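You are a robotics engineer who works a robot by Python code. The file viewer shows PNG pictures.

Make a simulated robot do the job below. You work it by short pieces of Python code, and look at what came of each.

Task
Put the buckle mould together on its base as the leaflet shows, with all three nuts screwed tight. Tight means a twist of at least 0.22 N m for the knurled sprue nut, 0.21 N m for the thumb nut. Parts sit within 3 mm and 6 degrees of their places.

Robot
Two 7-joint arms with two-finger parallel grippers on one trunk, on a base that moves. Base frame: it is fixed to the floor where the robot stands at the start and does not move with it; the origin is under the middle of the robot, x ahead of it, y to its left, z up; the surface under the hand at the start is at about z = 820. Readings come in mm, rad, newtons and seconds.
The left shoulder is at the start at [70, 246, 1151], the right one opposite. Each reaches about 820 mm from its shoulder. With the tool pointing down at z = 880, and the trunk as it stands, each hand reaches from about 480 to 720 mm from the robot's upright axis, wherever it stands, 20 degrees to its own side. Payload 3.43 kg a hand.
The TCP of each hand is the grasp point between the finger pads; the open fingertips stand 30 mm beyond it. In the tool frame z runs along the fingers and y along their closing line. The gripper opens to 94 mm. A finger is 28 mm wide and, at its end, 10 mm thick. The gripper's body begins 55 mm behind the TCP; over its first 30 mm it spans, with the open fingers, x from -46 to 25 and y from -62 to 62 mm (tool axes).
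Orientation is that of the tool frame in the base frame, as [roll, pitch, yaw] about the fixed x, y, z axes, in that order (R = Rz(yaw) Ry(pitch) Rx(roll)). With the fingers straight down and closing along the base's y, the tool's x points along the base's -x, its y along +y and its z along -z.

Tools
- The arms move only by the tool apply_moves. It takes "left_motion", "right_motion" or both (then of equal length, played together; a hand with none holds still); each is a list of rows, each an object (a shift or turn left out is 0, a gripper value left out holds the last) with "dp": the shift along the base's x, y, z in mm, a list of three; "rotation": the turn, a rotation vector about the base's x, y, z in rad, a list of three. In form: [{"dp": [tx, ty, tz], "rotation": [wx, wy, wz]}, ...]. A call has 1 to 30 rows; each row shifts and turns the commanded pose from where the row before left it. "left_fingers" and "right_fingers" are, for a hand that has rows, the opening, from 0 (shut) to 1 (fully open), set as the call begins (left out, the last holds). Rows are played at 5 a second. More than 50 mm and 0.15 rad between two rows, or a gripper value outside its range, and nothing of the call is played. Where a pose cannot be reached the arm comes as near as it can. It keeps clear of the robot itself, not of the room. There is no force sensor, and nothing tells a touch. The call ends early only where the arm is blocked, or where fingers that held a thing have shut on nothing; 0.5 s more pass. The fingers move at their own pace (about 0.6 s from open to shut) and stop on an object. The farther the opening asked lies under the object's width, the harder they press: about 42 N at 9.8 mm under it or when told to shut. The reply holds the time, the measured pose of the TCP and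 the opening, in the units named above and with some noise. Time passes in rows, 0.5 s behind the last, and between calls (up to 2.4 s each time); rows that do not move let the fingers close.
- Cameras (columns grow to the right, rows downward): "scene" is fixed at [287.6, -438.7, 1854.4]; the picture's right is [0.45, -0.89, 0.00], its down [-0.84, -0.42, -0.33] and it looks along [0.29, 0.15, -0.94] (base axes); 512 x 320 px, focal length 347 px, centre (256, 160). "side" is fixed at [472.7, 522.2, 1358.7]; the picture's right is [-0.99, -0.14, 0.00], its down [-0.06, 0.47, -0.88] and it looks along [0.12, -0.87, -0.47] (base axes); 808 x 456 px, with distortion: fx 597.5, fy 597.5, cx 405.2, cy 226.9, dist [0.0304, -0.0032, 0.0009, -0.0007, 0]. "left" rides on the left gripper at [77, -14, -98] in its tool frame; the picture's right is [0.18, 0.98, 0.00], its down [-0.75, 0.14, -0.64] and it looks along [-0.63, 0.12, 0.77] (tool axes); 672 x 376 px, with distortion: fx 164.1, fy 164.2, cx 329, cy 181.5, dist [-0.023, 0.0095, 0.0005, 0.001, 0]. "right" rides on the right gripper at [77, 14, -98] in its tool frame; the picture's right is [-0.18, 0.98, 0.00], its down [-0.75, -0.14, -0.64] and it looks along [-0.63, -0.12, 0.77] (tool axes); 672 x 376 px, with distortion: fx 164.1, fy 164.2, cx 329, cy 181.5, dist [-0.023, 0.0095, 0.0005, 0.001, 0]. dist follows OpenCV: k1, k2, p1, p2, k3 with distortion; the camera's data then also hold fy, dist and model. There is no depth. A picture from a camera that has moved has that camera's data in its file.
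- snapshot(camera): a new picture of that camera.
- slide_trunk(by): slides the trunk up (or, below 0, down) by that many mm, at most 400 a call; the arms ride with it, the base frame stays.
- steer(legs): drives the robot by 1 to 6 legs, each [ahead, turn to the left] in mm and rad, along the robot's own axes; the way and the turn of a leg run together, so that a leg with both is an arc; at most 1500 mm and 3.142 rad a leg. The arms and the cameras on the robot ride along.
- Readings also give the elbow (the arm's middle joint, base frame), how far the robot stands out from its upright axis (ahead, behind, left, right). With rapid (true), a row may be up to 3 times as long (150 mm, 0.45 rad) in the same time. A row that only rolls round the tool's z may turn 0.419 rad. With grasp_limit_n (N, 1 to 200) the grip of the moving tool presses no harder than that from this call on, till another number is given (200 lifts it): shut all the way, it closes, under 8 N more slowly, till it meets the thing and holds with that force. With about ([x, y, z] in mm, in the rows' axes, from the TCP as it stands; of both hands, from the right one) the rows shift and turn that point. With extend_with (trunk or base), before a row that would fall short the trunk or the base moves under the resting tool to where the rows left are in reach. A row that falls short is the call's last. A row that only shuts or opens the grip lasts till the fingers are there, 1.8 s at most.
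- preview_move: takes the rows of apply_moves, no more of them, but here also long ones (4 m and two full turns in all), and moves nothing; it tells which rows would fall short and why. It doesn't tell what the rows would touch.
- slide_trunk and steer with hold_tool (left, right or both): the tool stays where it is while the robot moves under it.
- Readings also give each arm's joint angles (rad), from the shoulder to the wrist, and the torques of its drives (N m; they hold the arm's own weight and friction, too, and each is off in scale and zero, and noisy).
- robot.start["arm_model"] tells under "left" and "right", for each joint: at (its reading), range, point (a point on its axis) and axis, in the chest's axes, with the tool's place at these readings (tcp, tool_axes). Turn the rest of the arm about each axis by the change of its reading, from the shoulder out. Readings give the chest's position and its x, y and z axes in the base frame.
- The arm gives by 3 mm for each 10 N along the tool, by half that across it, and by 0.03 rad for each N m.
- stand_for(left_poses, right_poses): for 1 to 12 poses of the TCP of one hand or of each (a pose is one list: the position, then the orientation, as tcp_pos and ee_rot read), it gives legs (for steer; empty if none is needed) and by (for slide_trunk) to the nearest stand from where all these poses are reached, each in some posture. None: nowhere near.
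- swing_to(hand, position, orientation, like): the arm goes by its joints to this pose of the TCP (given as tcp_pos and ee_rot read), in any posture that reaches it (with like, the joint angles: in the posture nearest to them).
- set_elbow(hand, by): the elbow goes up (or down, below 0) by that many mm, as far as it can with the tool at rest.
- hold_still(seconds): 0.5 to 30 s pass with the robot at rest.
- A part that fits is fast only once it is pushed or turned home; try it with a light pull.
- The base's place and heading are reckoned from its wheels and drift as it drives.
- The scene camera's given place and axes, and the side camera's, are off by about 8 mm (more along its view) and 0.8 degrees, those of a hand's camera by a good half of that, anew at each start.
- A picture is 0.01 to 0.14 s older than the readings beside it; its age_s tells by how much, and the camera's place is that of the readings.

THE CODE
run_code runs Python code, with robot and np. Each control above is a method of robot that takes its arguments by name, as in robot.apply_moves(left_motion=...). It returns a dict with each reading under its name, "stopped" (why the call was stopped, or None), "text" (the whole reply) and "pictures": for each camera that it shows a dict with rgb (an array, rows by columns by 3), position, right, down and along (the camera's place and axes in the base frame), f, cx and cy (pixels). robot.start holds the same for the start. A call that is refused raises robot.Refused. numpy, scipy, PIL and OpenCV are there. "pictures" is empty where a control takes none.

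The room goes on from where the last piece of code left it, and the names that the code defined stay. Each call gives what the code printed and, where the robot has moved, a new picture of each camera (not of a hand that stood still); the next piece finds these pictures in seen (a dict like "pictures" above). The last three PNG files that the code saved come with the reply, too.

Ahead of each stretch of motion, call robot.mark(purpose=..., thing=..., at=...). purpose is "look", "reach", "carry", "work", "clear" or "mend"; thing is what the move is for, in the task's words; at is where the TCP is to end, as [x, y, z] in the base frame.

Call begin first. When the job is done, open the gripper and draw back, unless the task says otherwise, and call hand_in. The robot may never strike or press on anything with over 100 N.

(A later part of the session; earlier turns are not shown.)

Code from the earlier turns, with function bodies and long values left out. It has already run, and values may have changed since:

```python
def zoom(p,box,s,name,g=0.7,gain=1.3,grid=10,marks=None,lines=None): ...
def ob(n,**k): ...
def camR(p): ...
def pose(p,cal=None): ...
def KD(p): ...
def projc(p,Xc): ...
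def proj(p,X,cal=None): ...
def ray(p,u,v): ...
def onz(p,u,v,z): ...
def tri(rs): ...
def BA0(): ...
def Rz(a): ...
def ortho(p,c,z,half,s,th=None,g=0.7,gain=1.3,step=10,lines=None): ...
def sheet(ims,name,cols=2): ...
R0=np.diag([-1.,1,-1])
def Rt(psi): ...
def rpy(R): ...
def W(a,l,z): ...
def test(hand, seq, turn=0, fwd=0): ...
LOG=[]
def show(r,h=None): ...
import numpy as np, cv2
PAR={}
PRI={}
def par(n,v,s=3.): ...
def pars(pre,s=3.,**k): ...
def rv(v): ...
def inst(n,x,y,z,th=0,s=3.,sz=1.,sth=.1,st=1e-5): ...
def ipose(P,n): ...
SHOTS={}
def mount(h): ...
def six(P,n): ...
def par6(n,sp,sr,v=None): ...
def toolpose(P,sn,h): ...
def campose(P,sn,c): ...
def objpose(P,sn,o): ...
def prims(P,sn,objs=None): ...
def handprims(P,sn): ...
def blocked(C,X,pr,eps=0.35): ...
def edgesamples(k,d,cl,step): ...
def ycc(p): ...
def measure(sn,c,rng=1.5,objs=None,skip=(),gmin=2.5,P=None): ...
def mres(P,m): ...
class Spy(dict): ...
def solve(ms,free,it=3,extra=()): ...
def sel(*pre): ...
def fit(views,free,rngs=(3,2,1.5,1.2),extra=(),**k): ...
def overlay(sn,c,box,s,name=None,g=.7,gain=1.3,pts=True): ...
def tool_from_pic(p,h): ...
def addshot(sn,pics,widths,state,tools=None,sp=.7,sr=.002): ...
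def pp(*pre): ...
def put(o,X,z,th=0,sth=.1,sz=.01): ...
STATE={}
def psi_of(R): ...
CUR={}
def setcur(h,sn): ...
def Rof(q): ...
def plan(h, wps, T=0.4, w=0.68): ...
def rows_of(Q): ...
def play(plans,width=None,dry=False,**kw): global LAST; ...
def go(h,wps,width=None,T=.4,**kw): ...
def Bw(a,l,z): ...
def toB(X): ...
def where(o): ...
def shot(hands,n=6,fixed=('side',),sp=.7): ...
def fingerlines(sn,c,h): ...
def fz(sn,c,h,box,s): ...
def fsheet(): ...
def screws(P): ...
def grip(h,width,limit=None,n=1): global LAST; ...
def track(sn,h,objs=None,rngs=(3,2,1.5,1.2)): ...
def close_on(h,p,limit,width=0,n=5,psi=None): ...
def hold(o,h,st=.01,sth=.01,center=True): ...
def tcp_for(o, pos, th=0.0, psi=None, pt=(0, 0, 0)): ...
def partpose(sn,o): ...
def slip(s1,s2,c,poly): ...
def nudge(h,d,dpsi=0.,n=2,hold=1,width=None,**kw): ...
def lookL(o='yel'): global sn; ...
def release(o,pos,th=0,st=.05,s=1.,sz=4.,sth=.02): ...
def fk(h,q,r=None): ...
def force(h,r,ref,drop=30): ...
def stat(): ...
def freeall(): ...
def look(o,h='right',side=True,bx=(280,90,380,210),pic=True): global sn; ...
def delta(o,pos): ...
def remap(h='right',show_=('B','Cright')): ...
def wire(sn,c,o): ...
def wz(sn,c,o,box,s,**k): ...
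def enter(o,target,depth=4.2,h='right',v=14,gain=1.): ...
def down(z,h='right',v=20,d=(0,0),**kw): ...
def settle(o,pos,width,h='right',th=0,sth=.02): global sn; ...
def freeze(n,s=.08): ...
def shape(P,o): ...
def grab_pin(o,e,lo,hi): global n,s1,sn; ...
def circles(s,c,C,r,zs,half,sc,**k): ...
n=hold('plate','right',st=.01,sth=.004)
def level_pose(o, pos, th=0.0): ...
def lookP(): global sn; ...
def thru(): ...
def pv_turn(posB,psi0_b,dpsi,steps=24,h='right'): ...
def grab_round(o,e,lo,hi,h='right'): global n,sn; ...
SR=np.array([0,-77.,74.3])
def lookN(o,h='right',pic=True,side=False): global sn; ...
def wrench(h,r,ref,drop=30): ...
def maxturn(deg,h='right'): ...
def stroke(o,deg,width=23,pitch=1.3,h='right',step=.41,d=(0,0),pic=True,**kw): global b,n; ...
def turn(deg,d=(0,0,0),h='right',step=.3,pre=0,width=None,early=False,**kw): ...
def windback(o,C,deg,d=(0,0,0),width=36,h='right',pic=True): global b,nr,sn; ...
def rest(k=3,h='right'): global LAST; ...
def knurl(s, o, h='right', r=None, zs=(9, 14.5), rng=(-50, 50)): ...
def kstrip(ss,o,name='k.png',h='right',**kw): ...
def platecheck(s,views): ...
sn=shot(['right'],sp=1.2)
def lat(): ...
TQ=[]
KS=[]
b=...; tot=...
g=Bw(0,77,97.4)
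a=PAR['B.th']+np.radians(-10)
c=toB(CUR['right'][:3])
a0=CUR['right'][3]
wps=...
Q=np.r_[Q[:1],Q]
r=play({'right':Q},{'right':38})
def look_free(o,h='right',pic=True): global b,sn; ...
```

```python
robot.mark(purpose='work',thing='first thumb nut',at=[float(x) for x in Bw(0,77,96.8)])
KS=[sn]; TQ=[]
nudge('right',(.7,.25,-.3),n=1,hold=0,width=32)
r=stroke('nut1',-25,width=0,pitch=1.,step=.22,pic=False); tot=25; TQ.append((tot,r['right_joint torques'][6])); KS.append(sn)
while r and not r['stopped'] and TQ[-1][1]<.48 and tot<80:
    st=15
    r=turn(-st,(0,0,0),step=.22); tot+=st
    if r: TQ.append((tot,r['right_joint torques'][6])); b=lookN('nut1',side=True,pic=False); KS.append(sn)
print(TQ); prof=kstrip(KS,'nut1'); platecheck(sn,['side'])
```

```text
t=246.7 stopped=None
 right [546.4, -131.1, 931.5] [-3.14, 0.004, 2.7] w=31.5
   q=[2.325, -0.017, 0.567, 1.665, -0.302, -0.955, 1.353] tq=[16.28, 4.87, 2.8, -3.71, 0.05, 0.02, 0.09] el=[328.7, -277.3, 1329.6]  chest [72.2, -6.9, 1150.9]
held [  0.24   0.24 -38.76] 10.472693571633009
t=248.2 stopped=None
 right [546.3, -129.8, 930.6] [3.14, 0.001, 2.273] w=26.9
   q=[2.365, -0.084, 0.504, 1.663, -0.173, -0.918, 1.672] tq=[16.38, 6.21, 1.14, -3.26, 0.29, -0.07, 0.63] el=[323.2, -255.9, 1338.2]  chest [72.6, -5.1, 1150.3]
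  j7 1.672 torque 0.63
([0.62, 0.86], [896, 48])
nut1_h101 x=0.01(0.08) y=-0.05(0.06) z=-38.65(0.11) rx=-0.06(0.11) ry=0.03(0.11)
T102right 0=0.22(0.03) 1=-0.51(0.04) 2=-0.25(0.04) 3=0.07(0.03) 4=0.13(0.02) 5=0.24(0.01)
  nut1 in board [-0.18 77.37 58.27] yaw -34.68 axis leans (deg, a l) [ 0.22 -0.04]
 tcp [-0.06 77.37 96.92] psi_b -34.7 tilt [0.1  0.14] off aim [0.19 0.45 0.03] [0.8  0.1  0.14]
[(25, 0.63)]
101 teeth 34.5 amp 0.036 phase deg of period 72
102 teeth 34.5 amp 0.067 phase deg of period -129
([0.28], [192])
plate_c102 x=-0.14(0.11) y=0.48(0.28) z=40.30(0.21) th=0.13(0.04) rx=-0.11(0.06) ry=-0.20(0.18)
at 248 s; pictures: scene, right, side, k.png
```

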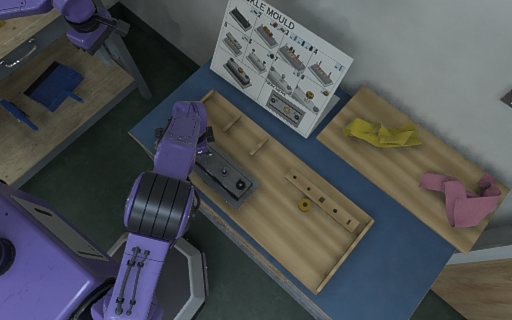

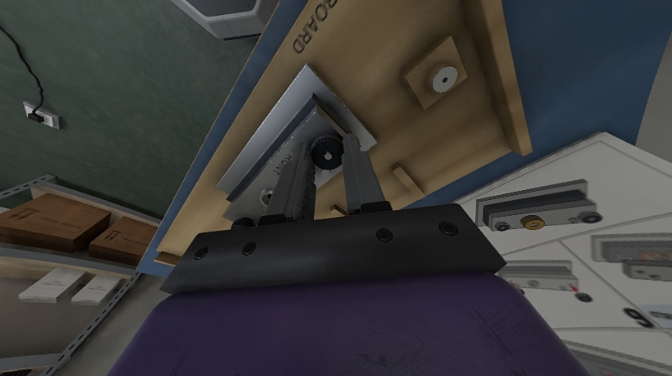

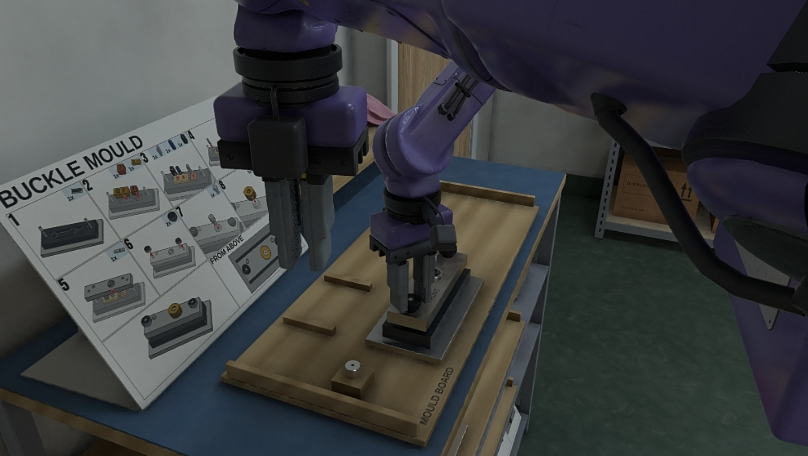

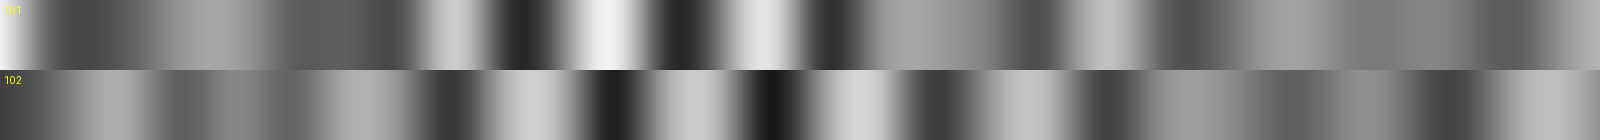

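```python
nr1=release('nut1',(0.05,77.0,58.15),0,st=.001,s=.1,sz=.2,sth=1e-5)
p,_=where('snut'); a=PAR['B.th']+np.pi; print(p)
g=Bw(p[0],p[1],33.5)
robot.mark(purpose='reach',thing='knurled sprue nut',at=[float(x) for x in g])
c=toB(CUR['right'][:3]); a0=CUR['right'][3]
wps=[(Bw(c[0],c[1],110),a0+.14,70),(Bw(c[0]+10,c[1]-18,122),a0+.36,150),(Bw(60,-120,118),a0+2.1,230),(Bw(p[0]-1,p[1]+8,68),a-.25,230),(g+[0,0,19],a,80)]
Q=plan('right',wps,T=.3,w=.735); Q=np.r_[Q[:1],Q]; print(len(Q)-1,np.abs(np.diff(Q[:,3])).max())
r=play({'right':Q},{'right':50})
if r:
    sn=shot(['right'],sp=1.2); track(sn,'right',[x for x in stat() if x!='snut'],rngs=(4,3,2,1.5,1.2))
    print(fit([(sn,'right',['snut']),('101','side',['snut']),('50','right',['snut'])],sel('snut_0'),rngs=(3,2,1.5,1.2))); pp('snut_0')
    sheet([overlay(sn,'right',(260,70,400,200),7),overlay(sn,'side',(320,225,490,400),5.4)],'a.png')
    p,_=where('snut'); g=Bw(p[0],p[1],33.5); e=(g-CUR['right'][:3])@Rz(CUR['right'][3]); print(p,e); platecheck(sn,['side'])
    pb,_=where('bush'); print(pb)
    sheet([overlay(s_,c_,(Bw(*pb)+[0,0,8],(hw,hw)),480/hw/1.0/1) for s_,c_,hw in [('102','right',30),(sn,'side',24),('81','right',30),('79','right',30)]],'b.png')
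```

```text
[  93.52 -247.89   -0.  ]
28 0.14693385812431692
t=254.6 stopped=None
 right [554.1, -470.0, 885.6] [-3.141, 0.005, -0.272] w=49.8
   q=[1.864, 0.976, 0.942, 1.459, -0.937, -1.442, -2.229] tq=[17.12, -3.97, 6.02, -0.91, -0.07, 0.02, 0.12] el=[240.7, -511.0, 1186.2]  chest [72.5, -6.5, 1150.3]
track ([0.7], [692])
T103right 0=-0.52(0.02) 1=-0.29(0.03) 2=-0.53(0.02) 3=0.13(0.01) 4=-0.08(0.02) 5=0.11(0.01)
 off from aim [-0.89 -1.96 -0.36] deg [-0.72  0.17  0.03]  in board [  93.16 -250.02   52.14] psi 179.28021913588918 tilt [0.17 0.03]
([0.81, 0.69], [142, 0, 141])
snut_0 x=93.58(0.02) y=-247.89(0.02) z=-0.00(0.01)
[  93.58 -247.89   -0.  ] [ -0.39  -2.14 -18.64]
([0.45], [290])
plate_c103 x=-0.20(0.11) y=0.51(0.27) z=40.38(0.19) th=0.12(0.04) rx=-0.09(0.05) ry=-0.28(0.14)
[ 35.04 180.3   18.39]
at 255 s; pictures: scene, right, side, a.png, b.png
```

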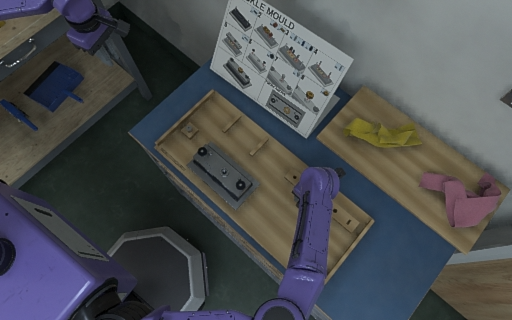

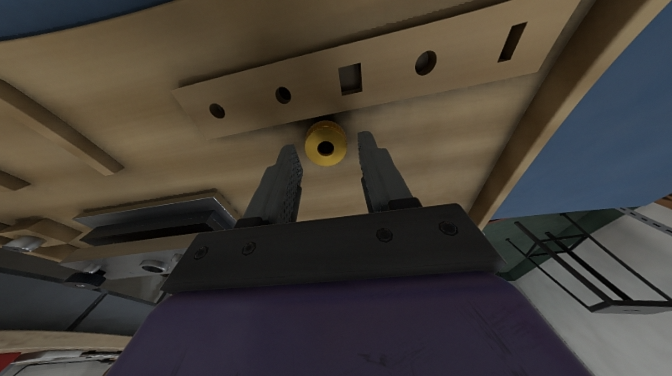

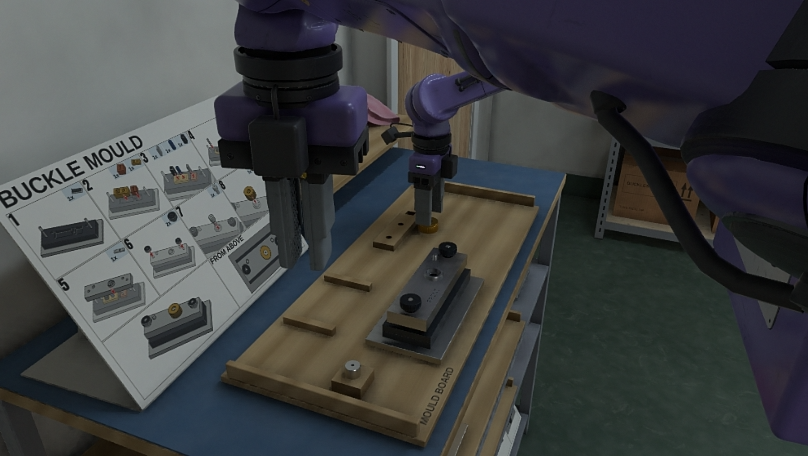

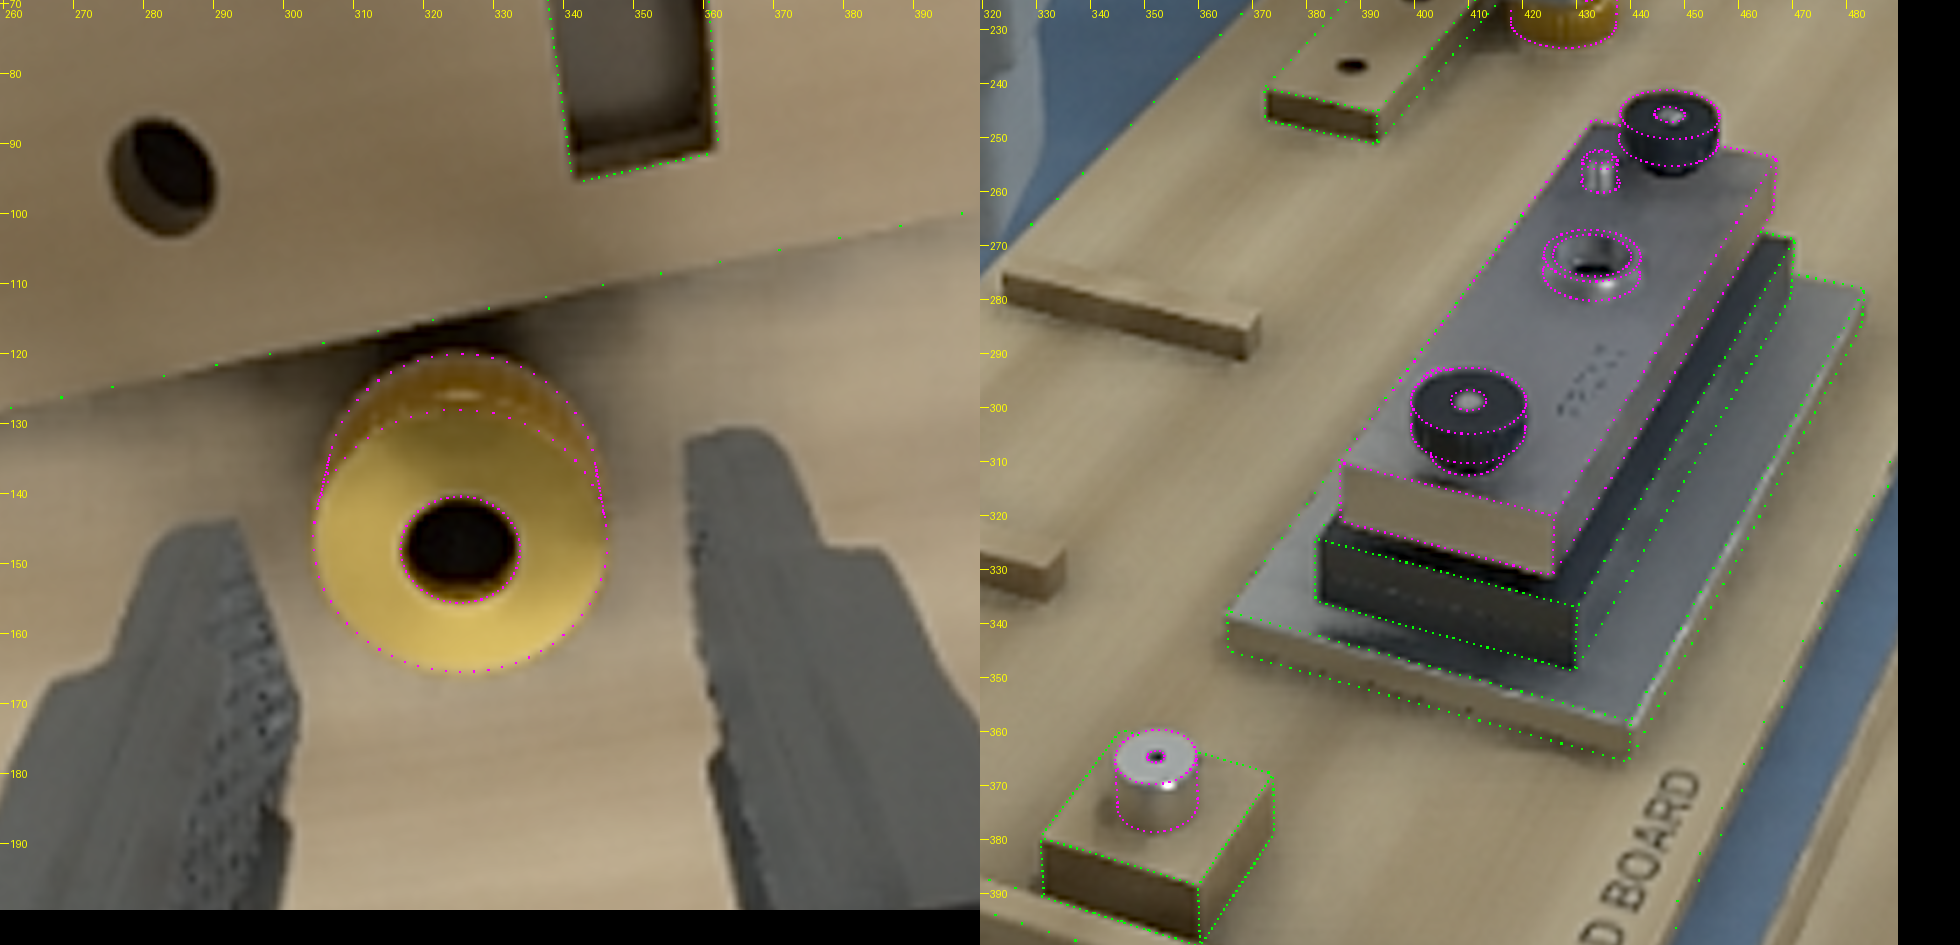

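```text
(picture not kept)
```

```python
print(LAST['left_tcp_pos'],LAST['left_ee_rot'],LAST['left_joint angles'],LAST['left_elbow'],CUR['left'])
Rp,tp=ipose(PAR,'plate_c103'); BO=tp+Rp@[0,PAR['plate.bc'],PAR['plate.h']]; print('boss base',BO)
aL=PAR['B.th']+np.pi/2
c=np.array(LAST['left_tcp_pos']); g=Bw(pb[0],pb[1],53.7); t=Bw(BO[0],BO[1],94)
rows=[{'dp':list(map(float,g+[0,0,30]-c)),'rotation':[0,0,float(aL-np.pi/2)]},{'dp':[0,0,-30.]},{'dp':[0,0,90.]},{'dp':list(map(float,(t-g)*[1,1,0]))},{'dp':[0,0,float(t[2]-g[2]-90)]}]
print(robot.preview_move(left_motion=rows)['text'])
for s in SHOTS:
    if 'T%sleft.0'%s in PAR and 'left' in SHOTS[s]['pics']: print(s,np.round([PAR['T%sleft.%d'%(s,i)] for i in range(3)],2),np.round(np.degrees([PAR['T%sleft.%d'%(s,i)] for i in range(3,6)]),2),toB(toolpose(PAR,s,'left')[1]))
```

```text
[600.1, 132.1, 1146.1] [3.14, -0.005, -1.571] [2.471, 0.726, 0.923, 1.651, 1.595, 1.895, -1.311] [365.3, 372.7, 1324.7] [ 600.    130.   1150.      1.57    0.      0.  ]
boss base [ -0.26 -12.34  58.26]
every row is in reach
0 [-0.35 -0.42  0.14] [-0.06  0.01 -0.02] [-139.46  110.09  271.09]
1 [-0.05 -1.35 -1.94] [ 0.08 -0.04 -0.04] [-69.2   53.38 270.97]
2 [-0.06 -0.35 -0.6 ] [-0.14  0.12 -0.02] [-40.26 176.63  68.34]
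3 [ 0.49  0.02 -2.5 ] [-0.26  0.14 -0.06] [-36.27 175.71  40.5 ]
4 [-0.49 -0.27 -0.29] [ 0.11 -0.    0.14] [-13.69  86.32 125.47]
5 [ 0.22 -0.24 -0.93] [ 0.21 -0.    0.1 ] [-17.16 135.33  39.52]
6 [0. 0. 0.] [0. 0. 0.] [-16.63 136.32  39.22]
7 [0. 0. 0.] [0. 0. 0.] [-19.08 135.89  54.34]
8 [-0.49 -0.14 -0.85] [ 0.04 -0.1  -0.  ] [-1.17 21.78 76.3 ]
9 [0. 0. 0.] [0. 0. 0.] [ 1.47 22.92 66.83]
10 [0. 0. 0.] [0. 0. 0.] [-1.02 20.92 64.24]
11 [0. 0. 0.] [0. 0. 0.] [-0.93 21.02 64.25]
12 [0. 0. 0.] [0. 0. 0.] [ 1.34 20.87 61.25]
13 [0. 0. 0.] [0. 0. 0.] [ 1.34 20.87 61.25]
14 [0. 0. 0.] [0. 0. 0.] [-0.24 10.06 76.99]
15 [0. 0. 0.] [0. 0. 0.] [ 0.49 14.78 72.96]
16 [0. 0. 0.] [0. 0. 0.] [ 0.02 21.42 69.03]
at 255 s; pictures: scene, side
```

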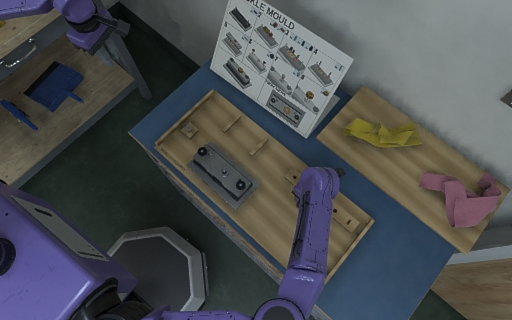

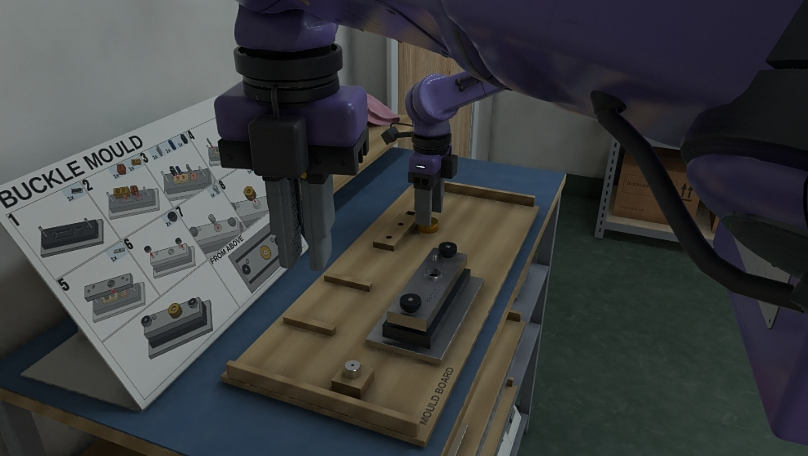

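```python
CUR['left']=np.array([599.8,131.,1146.,np.pi/2,0,0])
robot.mark(purpose='reach',thing='sprue bush',at=[float(x) for x in g])
r=go('left',[(g+[0,12,75],aL,230),(g+[0,0,40],aL,140),(g+[0,0,17],aL,60)],width=36)
if r:
    sn=shot(['left'],sp=1.5); track(sn,'left',[x for x in stat() if x!='bush'],rngs=(5,4,3,2,1.5,1.2))
    print(fit([(sn,'left',['bush']),('103','side',['bush']),('102','right',['bush']),('79','right',['bush'])],sel('bush_0')+['bush.r','bush.ri'],rngs=(3,2,1.5,1.2))); pp('bush_0','bush')
    overlay(sn,'left',(150,0,550,230),4.5).save('a.png')
    sheet([fz(sn,'left','left',(280,100,390,200),8),fz(sn,'side','left',(310,300,400,400),8)],'b.png')
    pb,_=where('bush'); g=Bw(pb[0],pb[1],53.7); e=(g-CUR['left'][:3])@Rz(CUR['left'][3]); print(pb,e)
```

```text
t=257.4 stopped=None
 left [606.0, -39.2, 905.7] [3.139, -0.003, -1.824] w=35.9
   q=[1.869, 0.286, 1.016, 1.461, 1.553, 1.37, -1.033] tq=[16.56, 0.69, 7.41, -2.97, 0.21, -0.11, -0.07] el=[464.0, 241.4, 1216.5]  chest [72.5, -6.5, 1150.3]
track ([0.65], [516])
T104left 0=0.60(0.04) 1=0.06(0.02) 2=-0.66(0.04) 3=0.28(0.02) 4=-0.06(0.02) 5=-0.08(0.01)
 off from aim [-0.26 -0.87  1.68] deg [ 0.17 -0.04  0.25]  in board [ 35.01 179.4   72.38] psi 90.16928806737509 tilt [-0.04  0.25]
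([1.01, 0.86, 0.77, 0.68], [79, 69, 68, 66])
bush_0 x=35.00(0.02) y=180.25(0.03) z=18.40(0.05)
bush r=9.25(0.02) h=13.99(0.95) ri=1.97(0.03) r0=6.00(3.00) h0=15.00(3.00)
[ 35.   180.25  18.4 ] [  0.85   0.   -18.68]
at 257 s; pictures: scene, left, side, a.png, b.png
```

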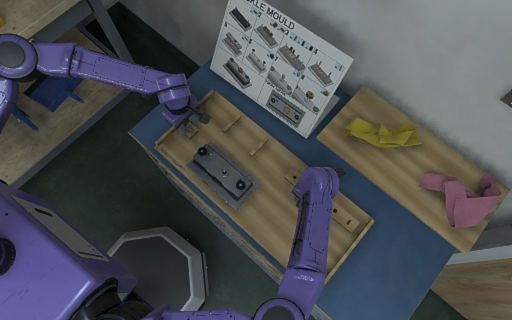

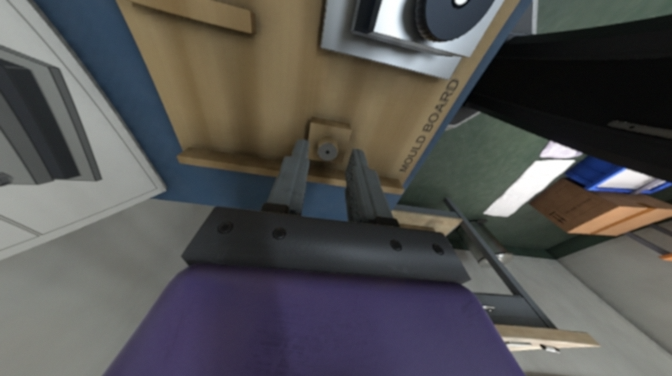

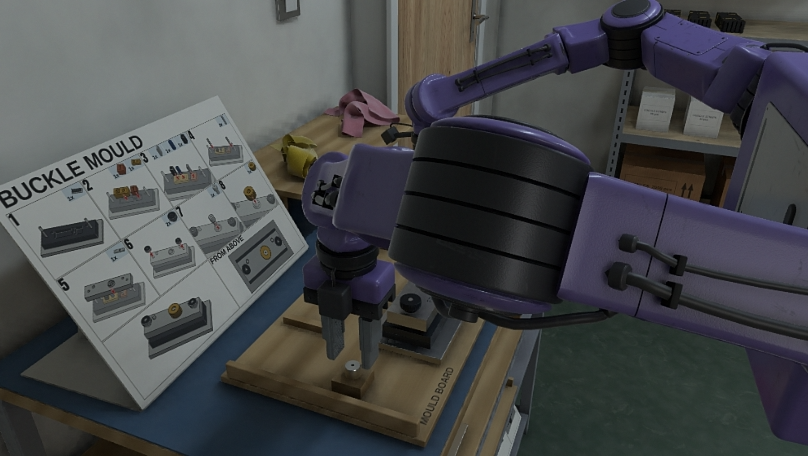

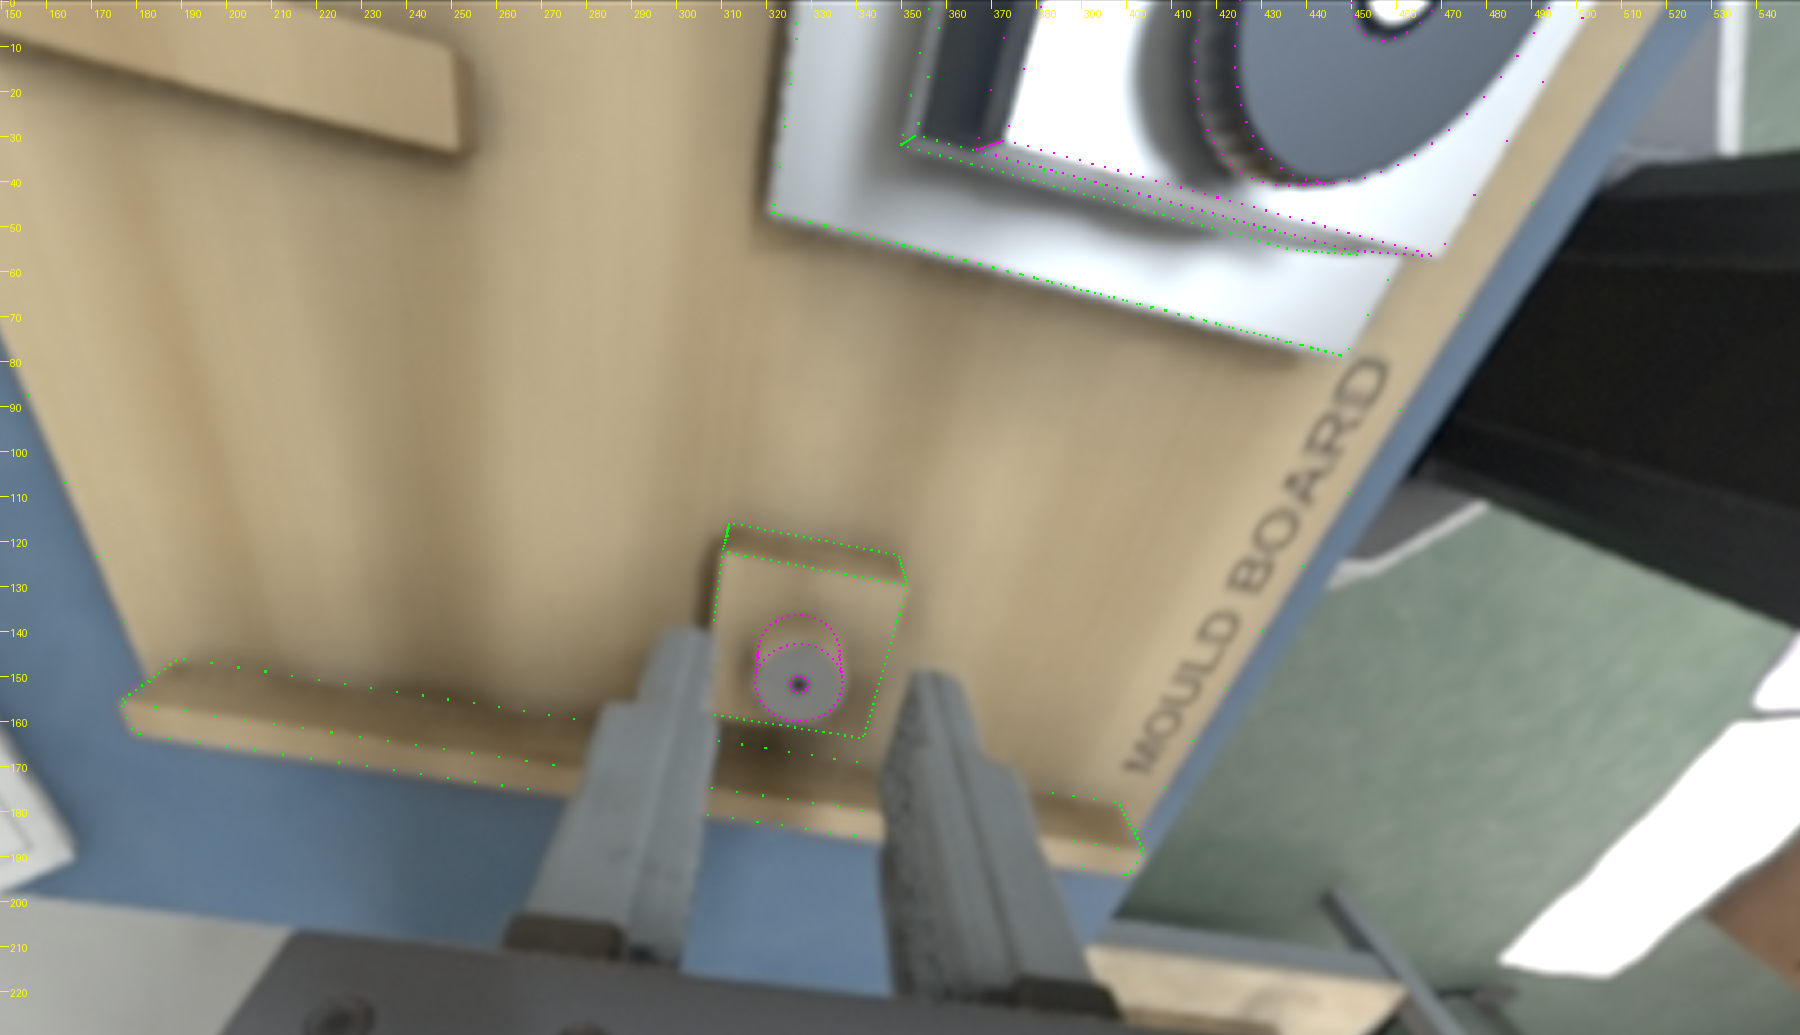

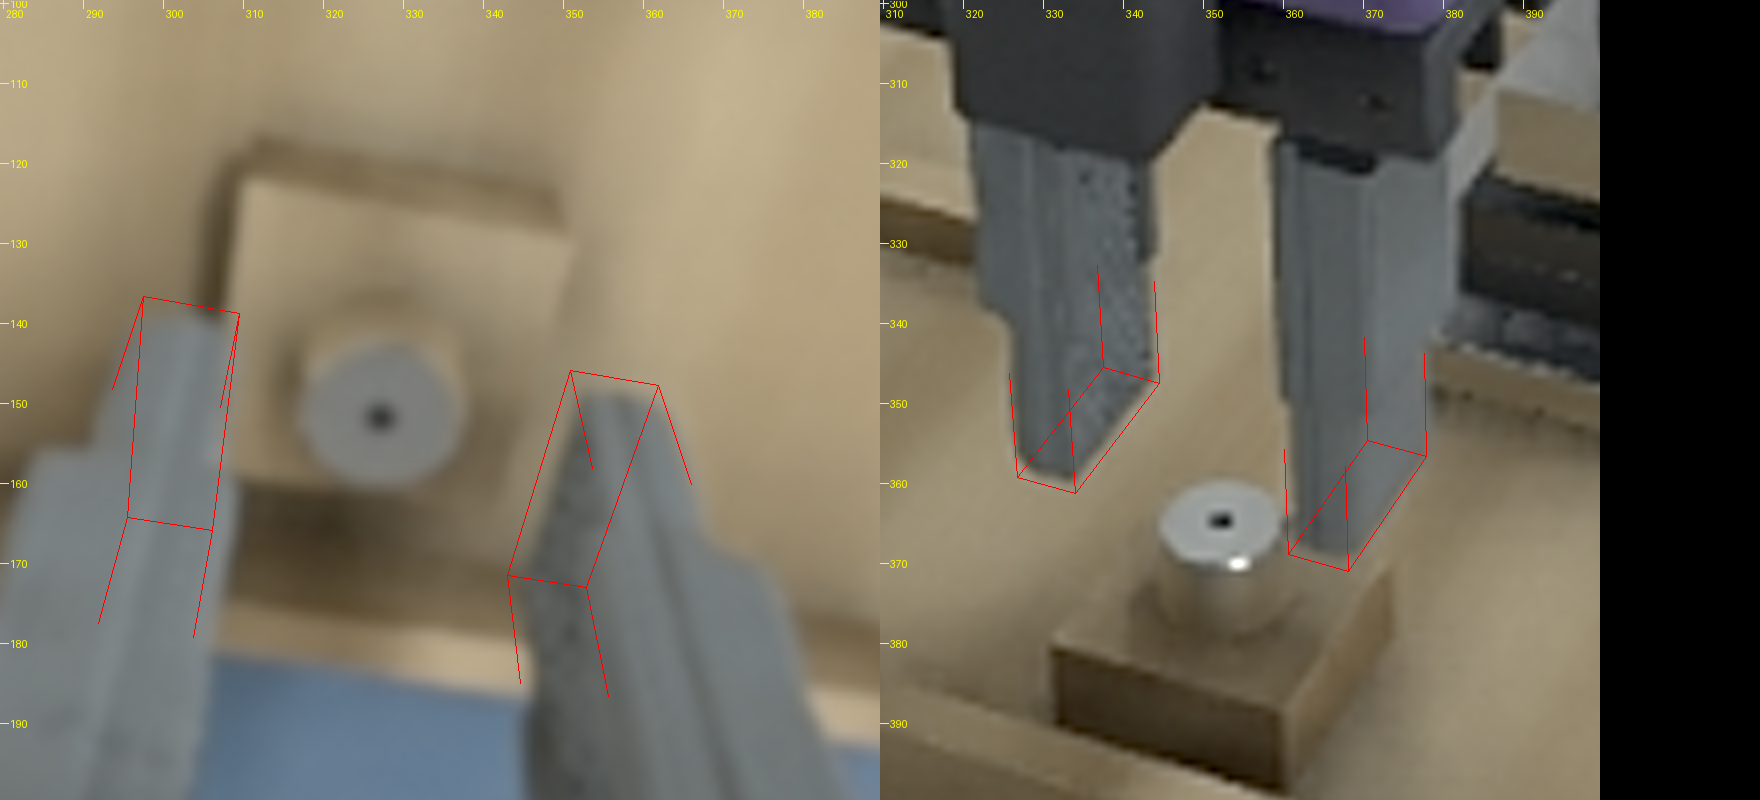

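```python
g=Bw(pb[0],pb[1],53.0); c=CUR['left'][:3].copy(); d=g-c; d[:2]*=.8
r=go('left',[(c+d,aL,40)],width=30,T=.2)
sn=shot(['left'],sp=1.5); track(sn,'left',rngs=(4,3,2,1.5,1.2))
e=(g-CUR['left'][:3])@Rz(CUR['left'][3]); print(e)
if np.abs(e).max()<1.6:
    grab_round('bush',e,17,22,'left'); SHOTS[sn]['state']['bush']=STATE['bush']
    for k,s in (('rx',.004),('ry',.006)): PRI[n+'.'+k]=(0,s)
    print(fit([(sn,'left',['bush']),(sn,'side',['bush'])],sel(n),rngs=(2,1.5,1.2))); pp(n); partpose(sn,'bush')
sheet([overlay(sn,'left',(290,120,365,190),13),overlay(sn,'side',(Bw(*pb)+[0,0,15],(36,40)),12)],'a.png')
```

```text
t=258.6 stopped=None
 left [606.2, -40.5, 887.2] [-3.14, 0.001, -1.832] w=29.9
   q=[1.838, 0.278, 1.005, 1.45, 1.536, 1.339, -1.021] tq=[16.72, 0.18, 7.48, -2.1, 0.07, -0.15, 0.06] el=[464.0, 237.1, 1210.1]  chest [72.5, -6.4, 1150.3]
track ([0.87], [587])
T105left 0=-0.47(0.03) 1=-0.53(0.02) 2=-0.60(0.03) 3=0.01(0.02) 4=0.07(0.02) 5=-0.08(0.01)
 off from aim [ 0.39 -0.11  2.03] deg [-0.29  0.08 -0.03]  in board [ 35.4  180.07  55.03] psi 89.7121478163379 tilt [ 0.08 -0.03]
[ 0.17  0.4  -2.03]
at 259 s; pictures: scene, left, side, a.png
```

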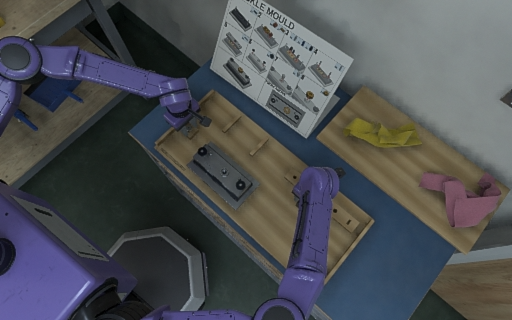

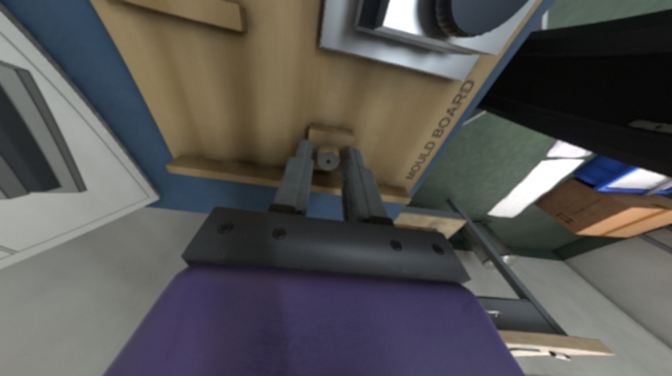

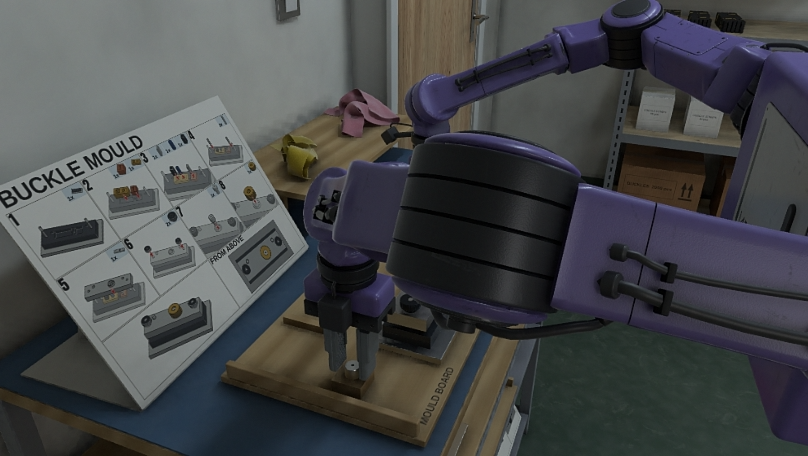

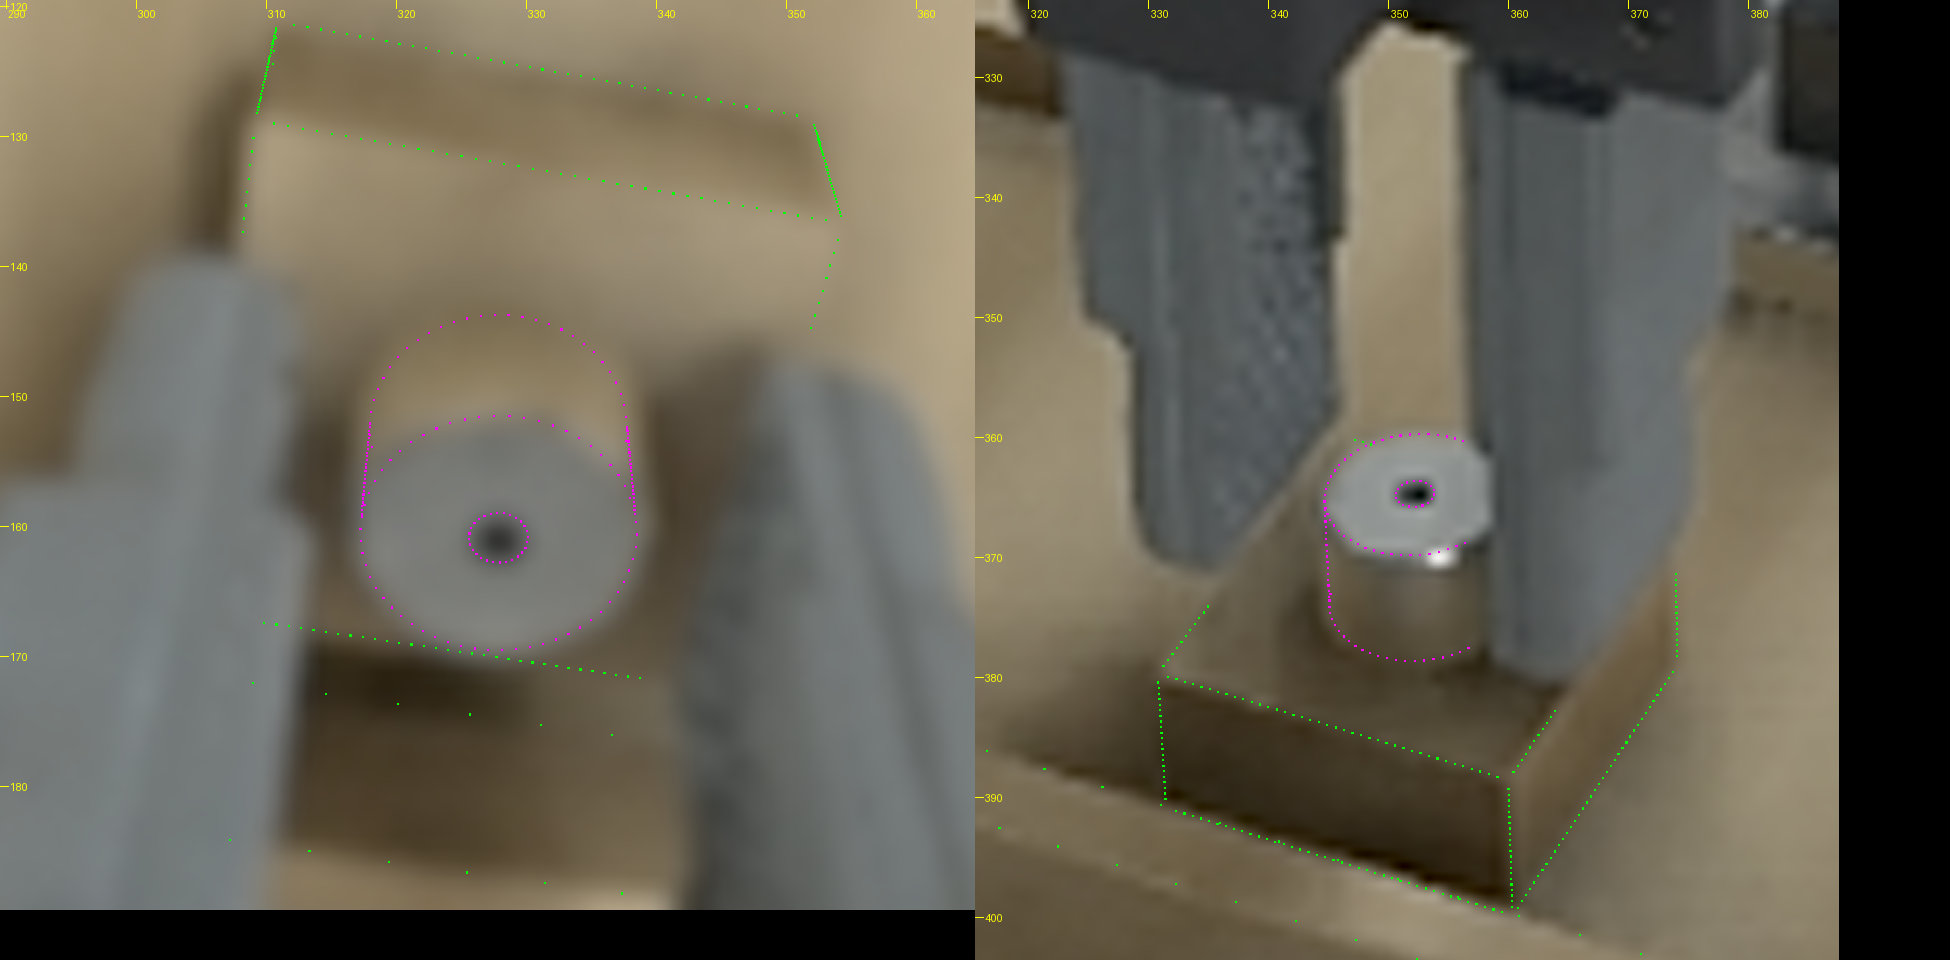

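```python
nudge('left',(-.25,.1,-1.9),n=1,hold=1,width=25)
sn=shot(['left'],sp=1.5); track(sn,'left',rngs=(4,3,2,1.5,1.2))
e=(g-CUR['left'][:3])@Rz(CUR['left'][3]); print(e)
if np.abs(e).max()<1.2:
    grab_round('bush',e*.5,17,22,'left'); SHOTS[sn]['state']['bush']=STATE['bush']
    for k,s in (('rx',.004),('ry',.006)): PRI[n+'.'+k]=(0,s)
    print(fit([(sn,'left',['bush']),(sn,'side',['bush'])],sel(n),rngs=(2,1.5,1.2))); pp(n); partpose(sn,'bush')
sheet([overlay(sn,'left',(290,120,365,190),13),overlay(sn,'side',(Bw(*pb)+[0,0,15],(36,40)),12)],'a.png')
```

```text
t=259.1 stopped=None
 left [606.6, -39.4, 885.4] [-3.14, 0.001, -1.832] w=24.9
   q=[1.834, 0.278, 1.004, 1.452, 1.534, 1.333, -1.019] tq=[16.3, 1.49, 6.98, -2.09, 0.05, -0.1, 0.09] el=[466.1, 234.0, 1208.3]  chest [72.5, -6.5, 1150.3]
track ([0.83], [598])
T106left 0=-0.16(0.03) 1=-1.27(0.02) 2=0.49(0.03) 3=0.11(0.02) 4=-0.01(0.02) 5=0.04(0.01)
 off from aim [-0.27  0.11 -0.36] deg [-0.02  0.06 -0.08]  in board [ 34.86 180.21  52.77] psi 89.6928008851002 tilt [ 0.14 -0.11]
[ 0.04 -0.14  0.23]
t=259.8 stopped=None
 left [606.7, -39.4, 885.1] [-3.14, 0.001, -1.832] w=18.9
   q=[1.833, 0.278, 1.004, 1.452, 1.534, 1.333, -1.019] tq=[16.92, 0.65, 7.73, -2.26, 0.16, -0.1, -0.04] el=[465.3, 234.5, 1209.4]  chest [72.5, -6.5, 1150.3]
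track ([0.82], [491])
T107left 0=-0.24(0.04) 1=-1.06(0.02) 2=0.24(0.04) 3=0.10(0.02) 4=-0.00(0.02) 5=0.07(0.01)
 off from aim [ 0.05  0.24 -0.52] deg [ 0.03 -0.    0.02]  in board [ 34.9  180.47  52.33] psi 89.72067438848103 tilt [ 0.14 -0.09]
held [ -0.31  -0.07 -33.93] -89.72074825471488
([1.24], [56])
bush_h107 x=-0.31(0.50) y=0.00(0.30) z=-33.93(0.20) rx=0.00(0.29) ry=0.00(0.69)
  bush in board [ 35.   180.25  18.4 ] yaw 0.00 axis leans (deg, a l) [0. 0.]
([0.81, 0.84], [52, 36])
bush_h107 x=-0.15(0.09) y=0.36(0.07) z=-33.98(0.08) rx=-0.05(0.21) ry=0.24(0.30)
  bush in board [ 34.57 180.42  18.35] yaw 89.72 axis leans (deg, a l) [-0.1   0.08]
at 260 s; pictures: scene, left, side, a.png
```

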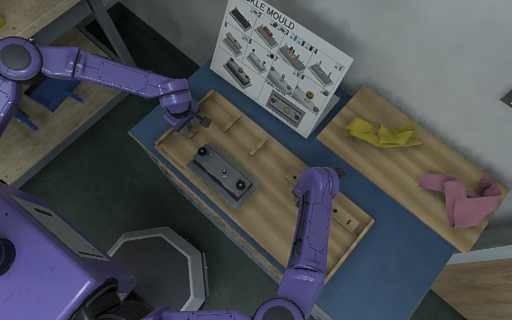

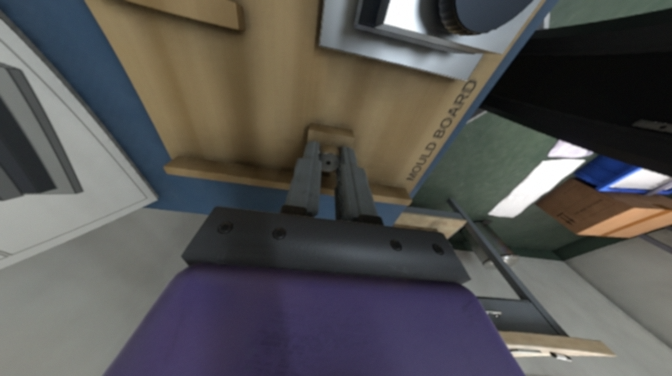

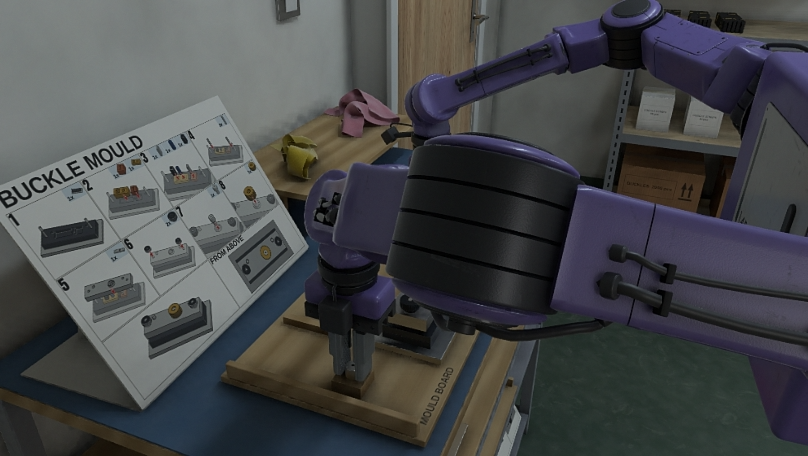

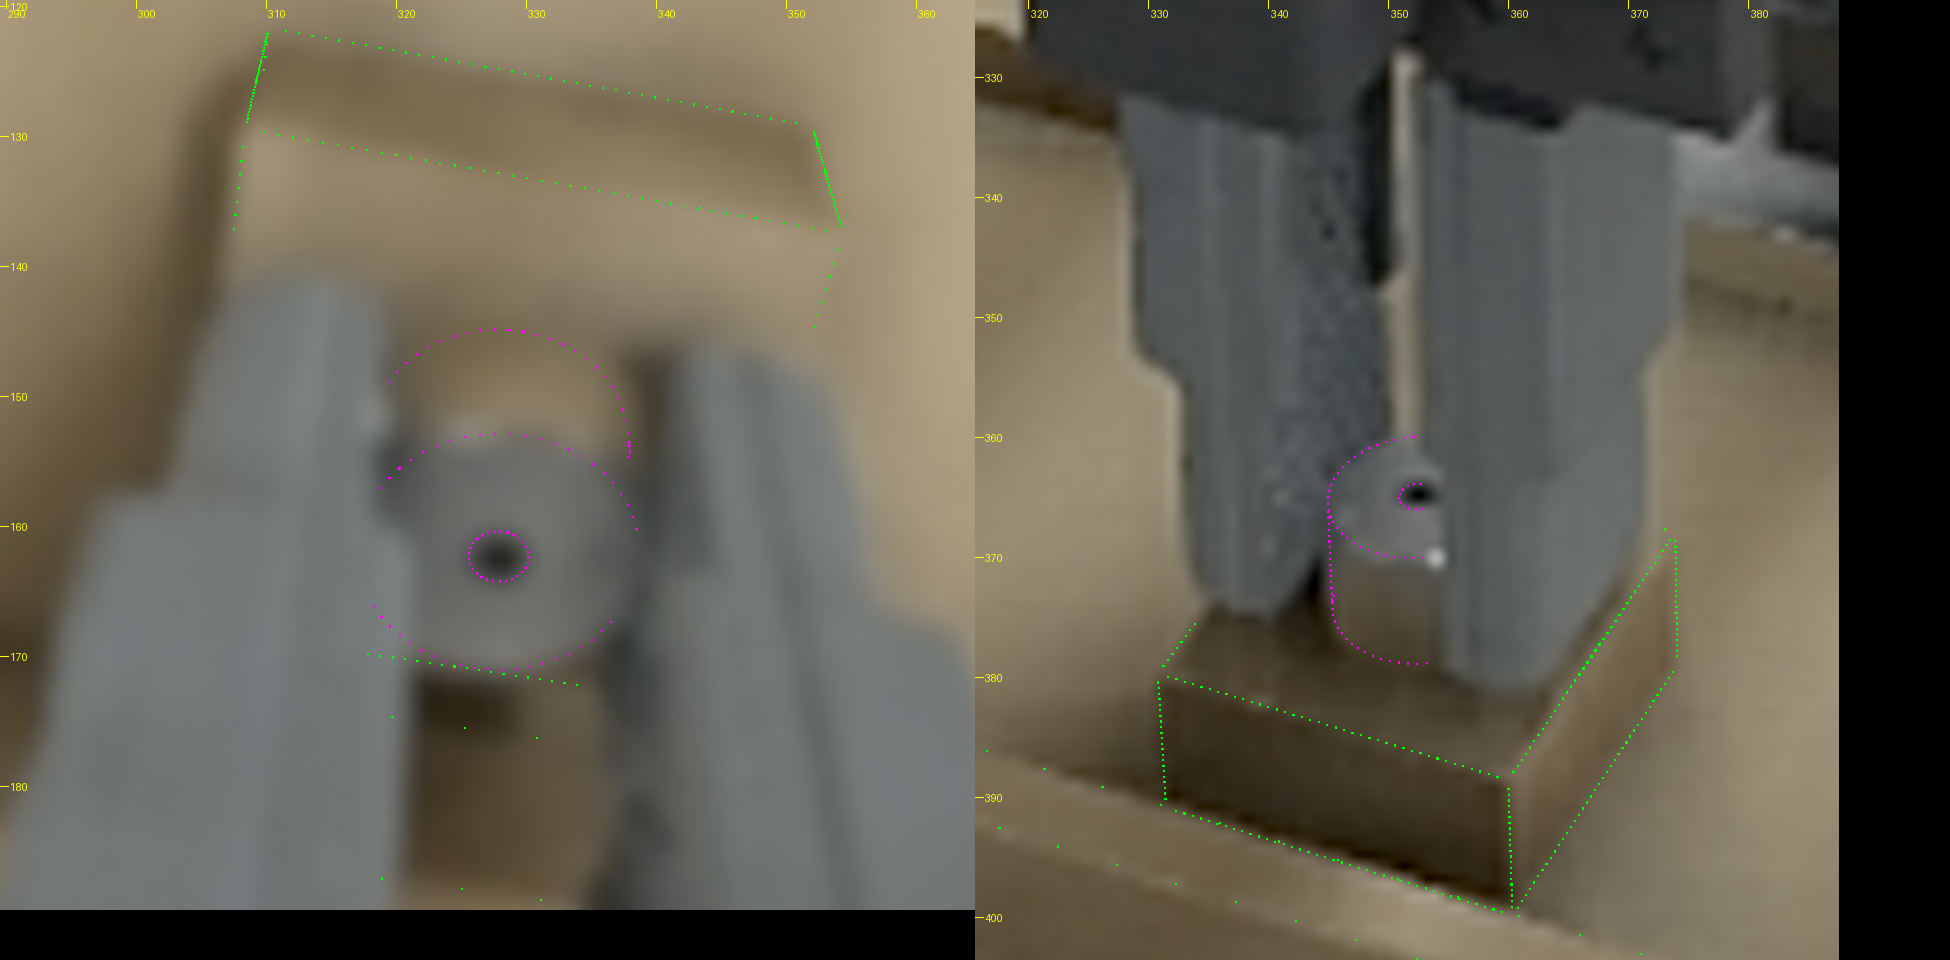

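```python
t,_=tcp_for('bush',BO,psi=aL)
robot.mark(purpose='carry',thing='sprue bush',at=[float(x) for x in t])
c=CUR['left'][:3].copy(); refL0=LOG[-1]
r=go('left',[(c+[0,0,22],None,40),(c+[0,0,52],aL,90)])
if r:
    b=lookN('bush','left',side=False,pic=False)
    X=Bw(*b)
    sheet([overlay(sn,'left',(290,110,365,190),11),overlay(sn,'side',(X,(32,32)),14),wz(sn,'side','bush',(X,32),14),zoom(SHOTS[sn]['pics']['left'],(290,110,365,190),11,None)],'a.png')
```

```text
t=261.6 stopped=None
 left [606.9, -40.0, 937.3] [3.14, -0.004, -1.827] w=18.9
   q=[1.925, 0.3, 1.037, 1.477, 1.571, 1.428, -1.065] tq=[17.33, 1.2, 7.15, -2.64, 0.06, -0.12, -0.01] el=[460.5, 242.1, 1236.7]  chest [72.6, -6.5, 1150.3]
([0.63], [510])
bush_h107 x=-0.26(0.14) y=0.41(0.08) z=-33.87(0.19) rx=0.09(0.21) ry=0.58(0.27)
T108left 0=0.23(0.06) 1=-0.49(0.05) 2=0.03(0.06) 3=0.20(0.03) 4=0.06(0.03) 5=0.05(0.02)
  bush in board [ 34.96 179.48  70.29] yaw 90.10 axis leans (deg, a l) [0.35 0.65]
 tcp [ 35.53 179.79 104.15] psi_b 90.1 tilt [-0.    0.27] off aim [ 0.63 -0.68 -0.18] [ 0.1  -0.    0.27]
at 262 s; pictures: scene, left, side, a.png
```

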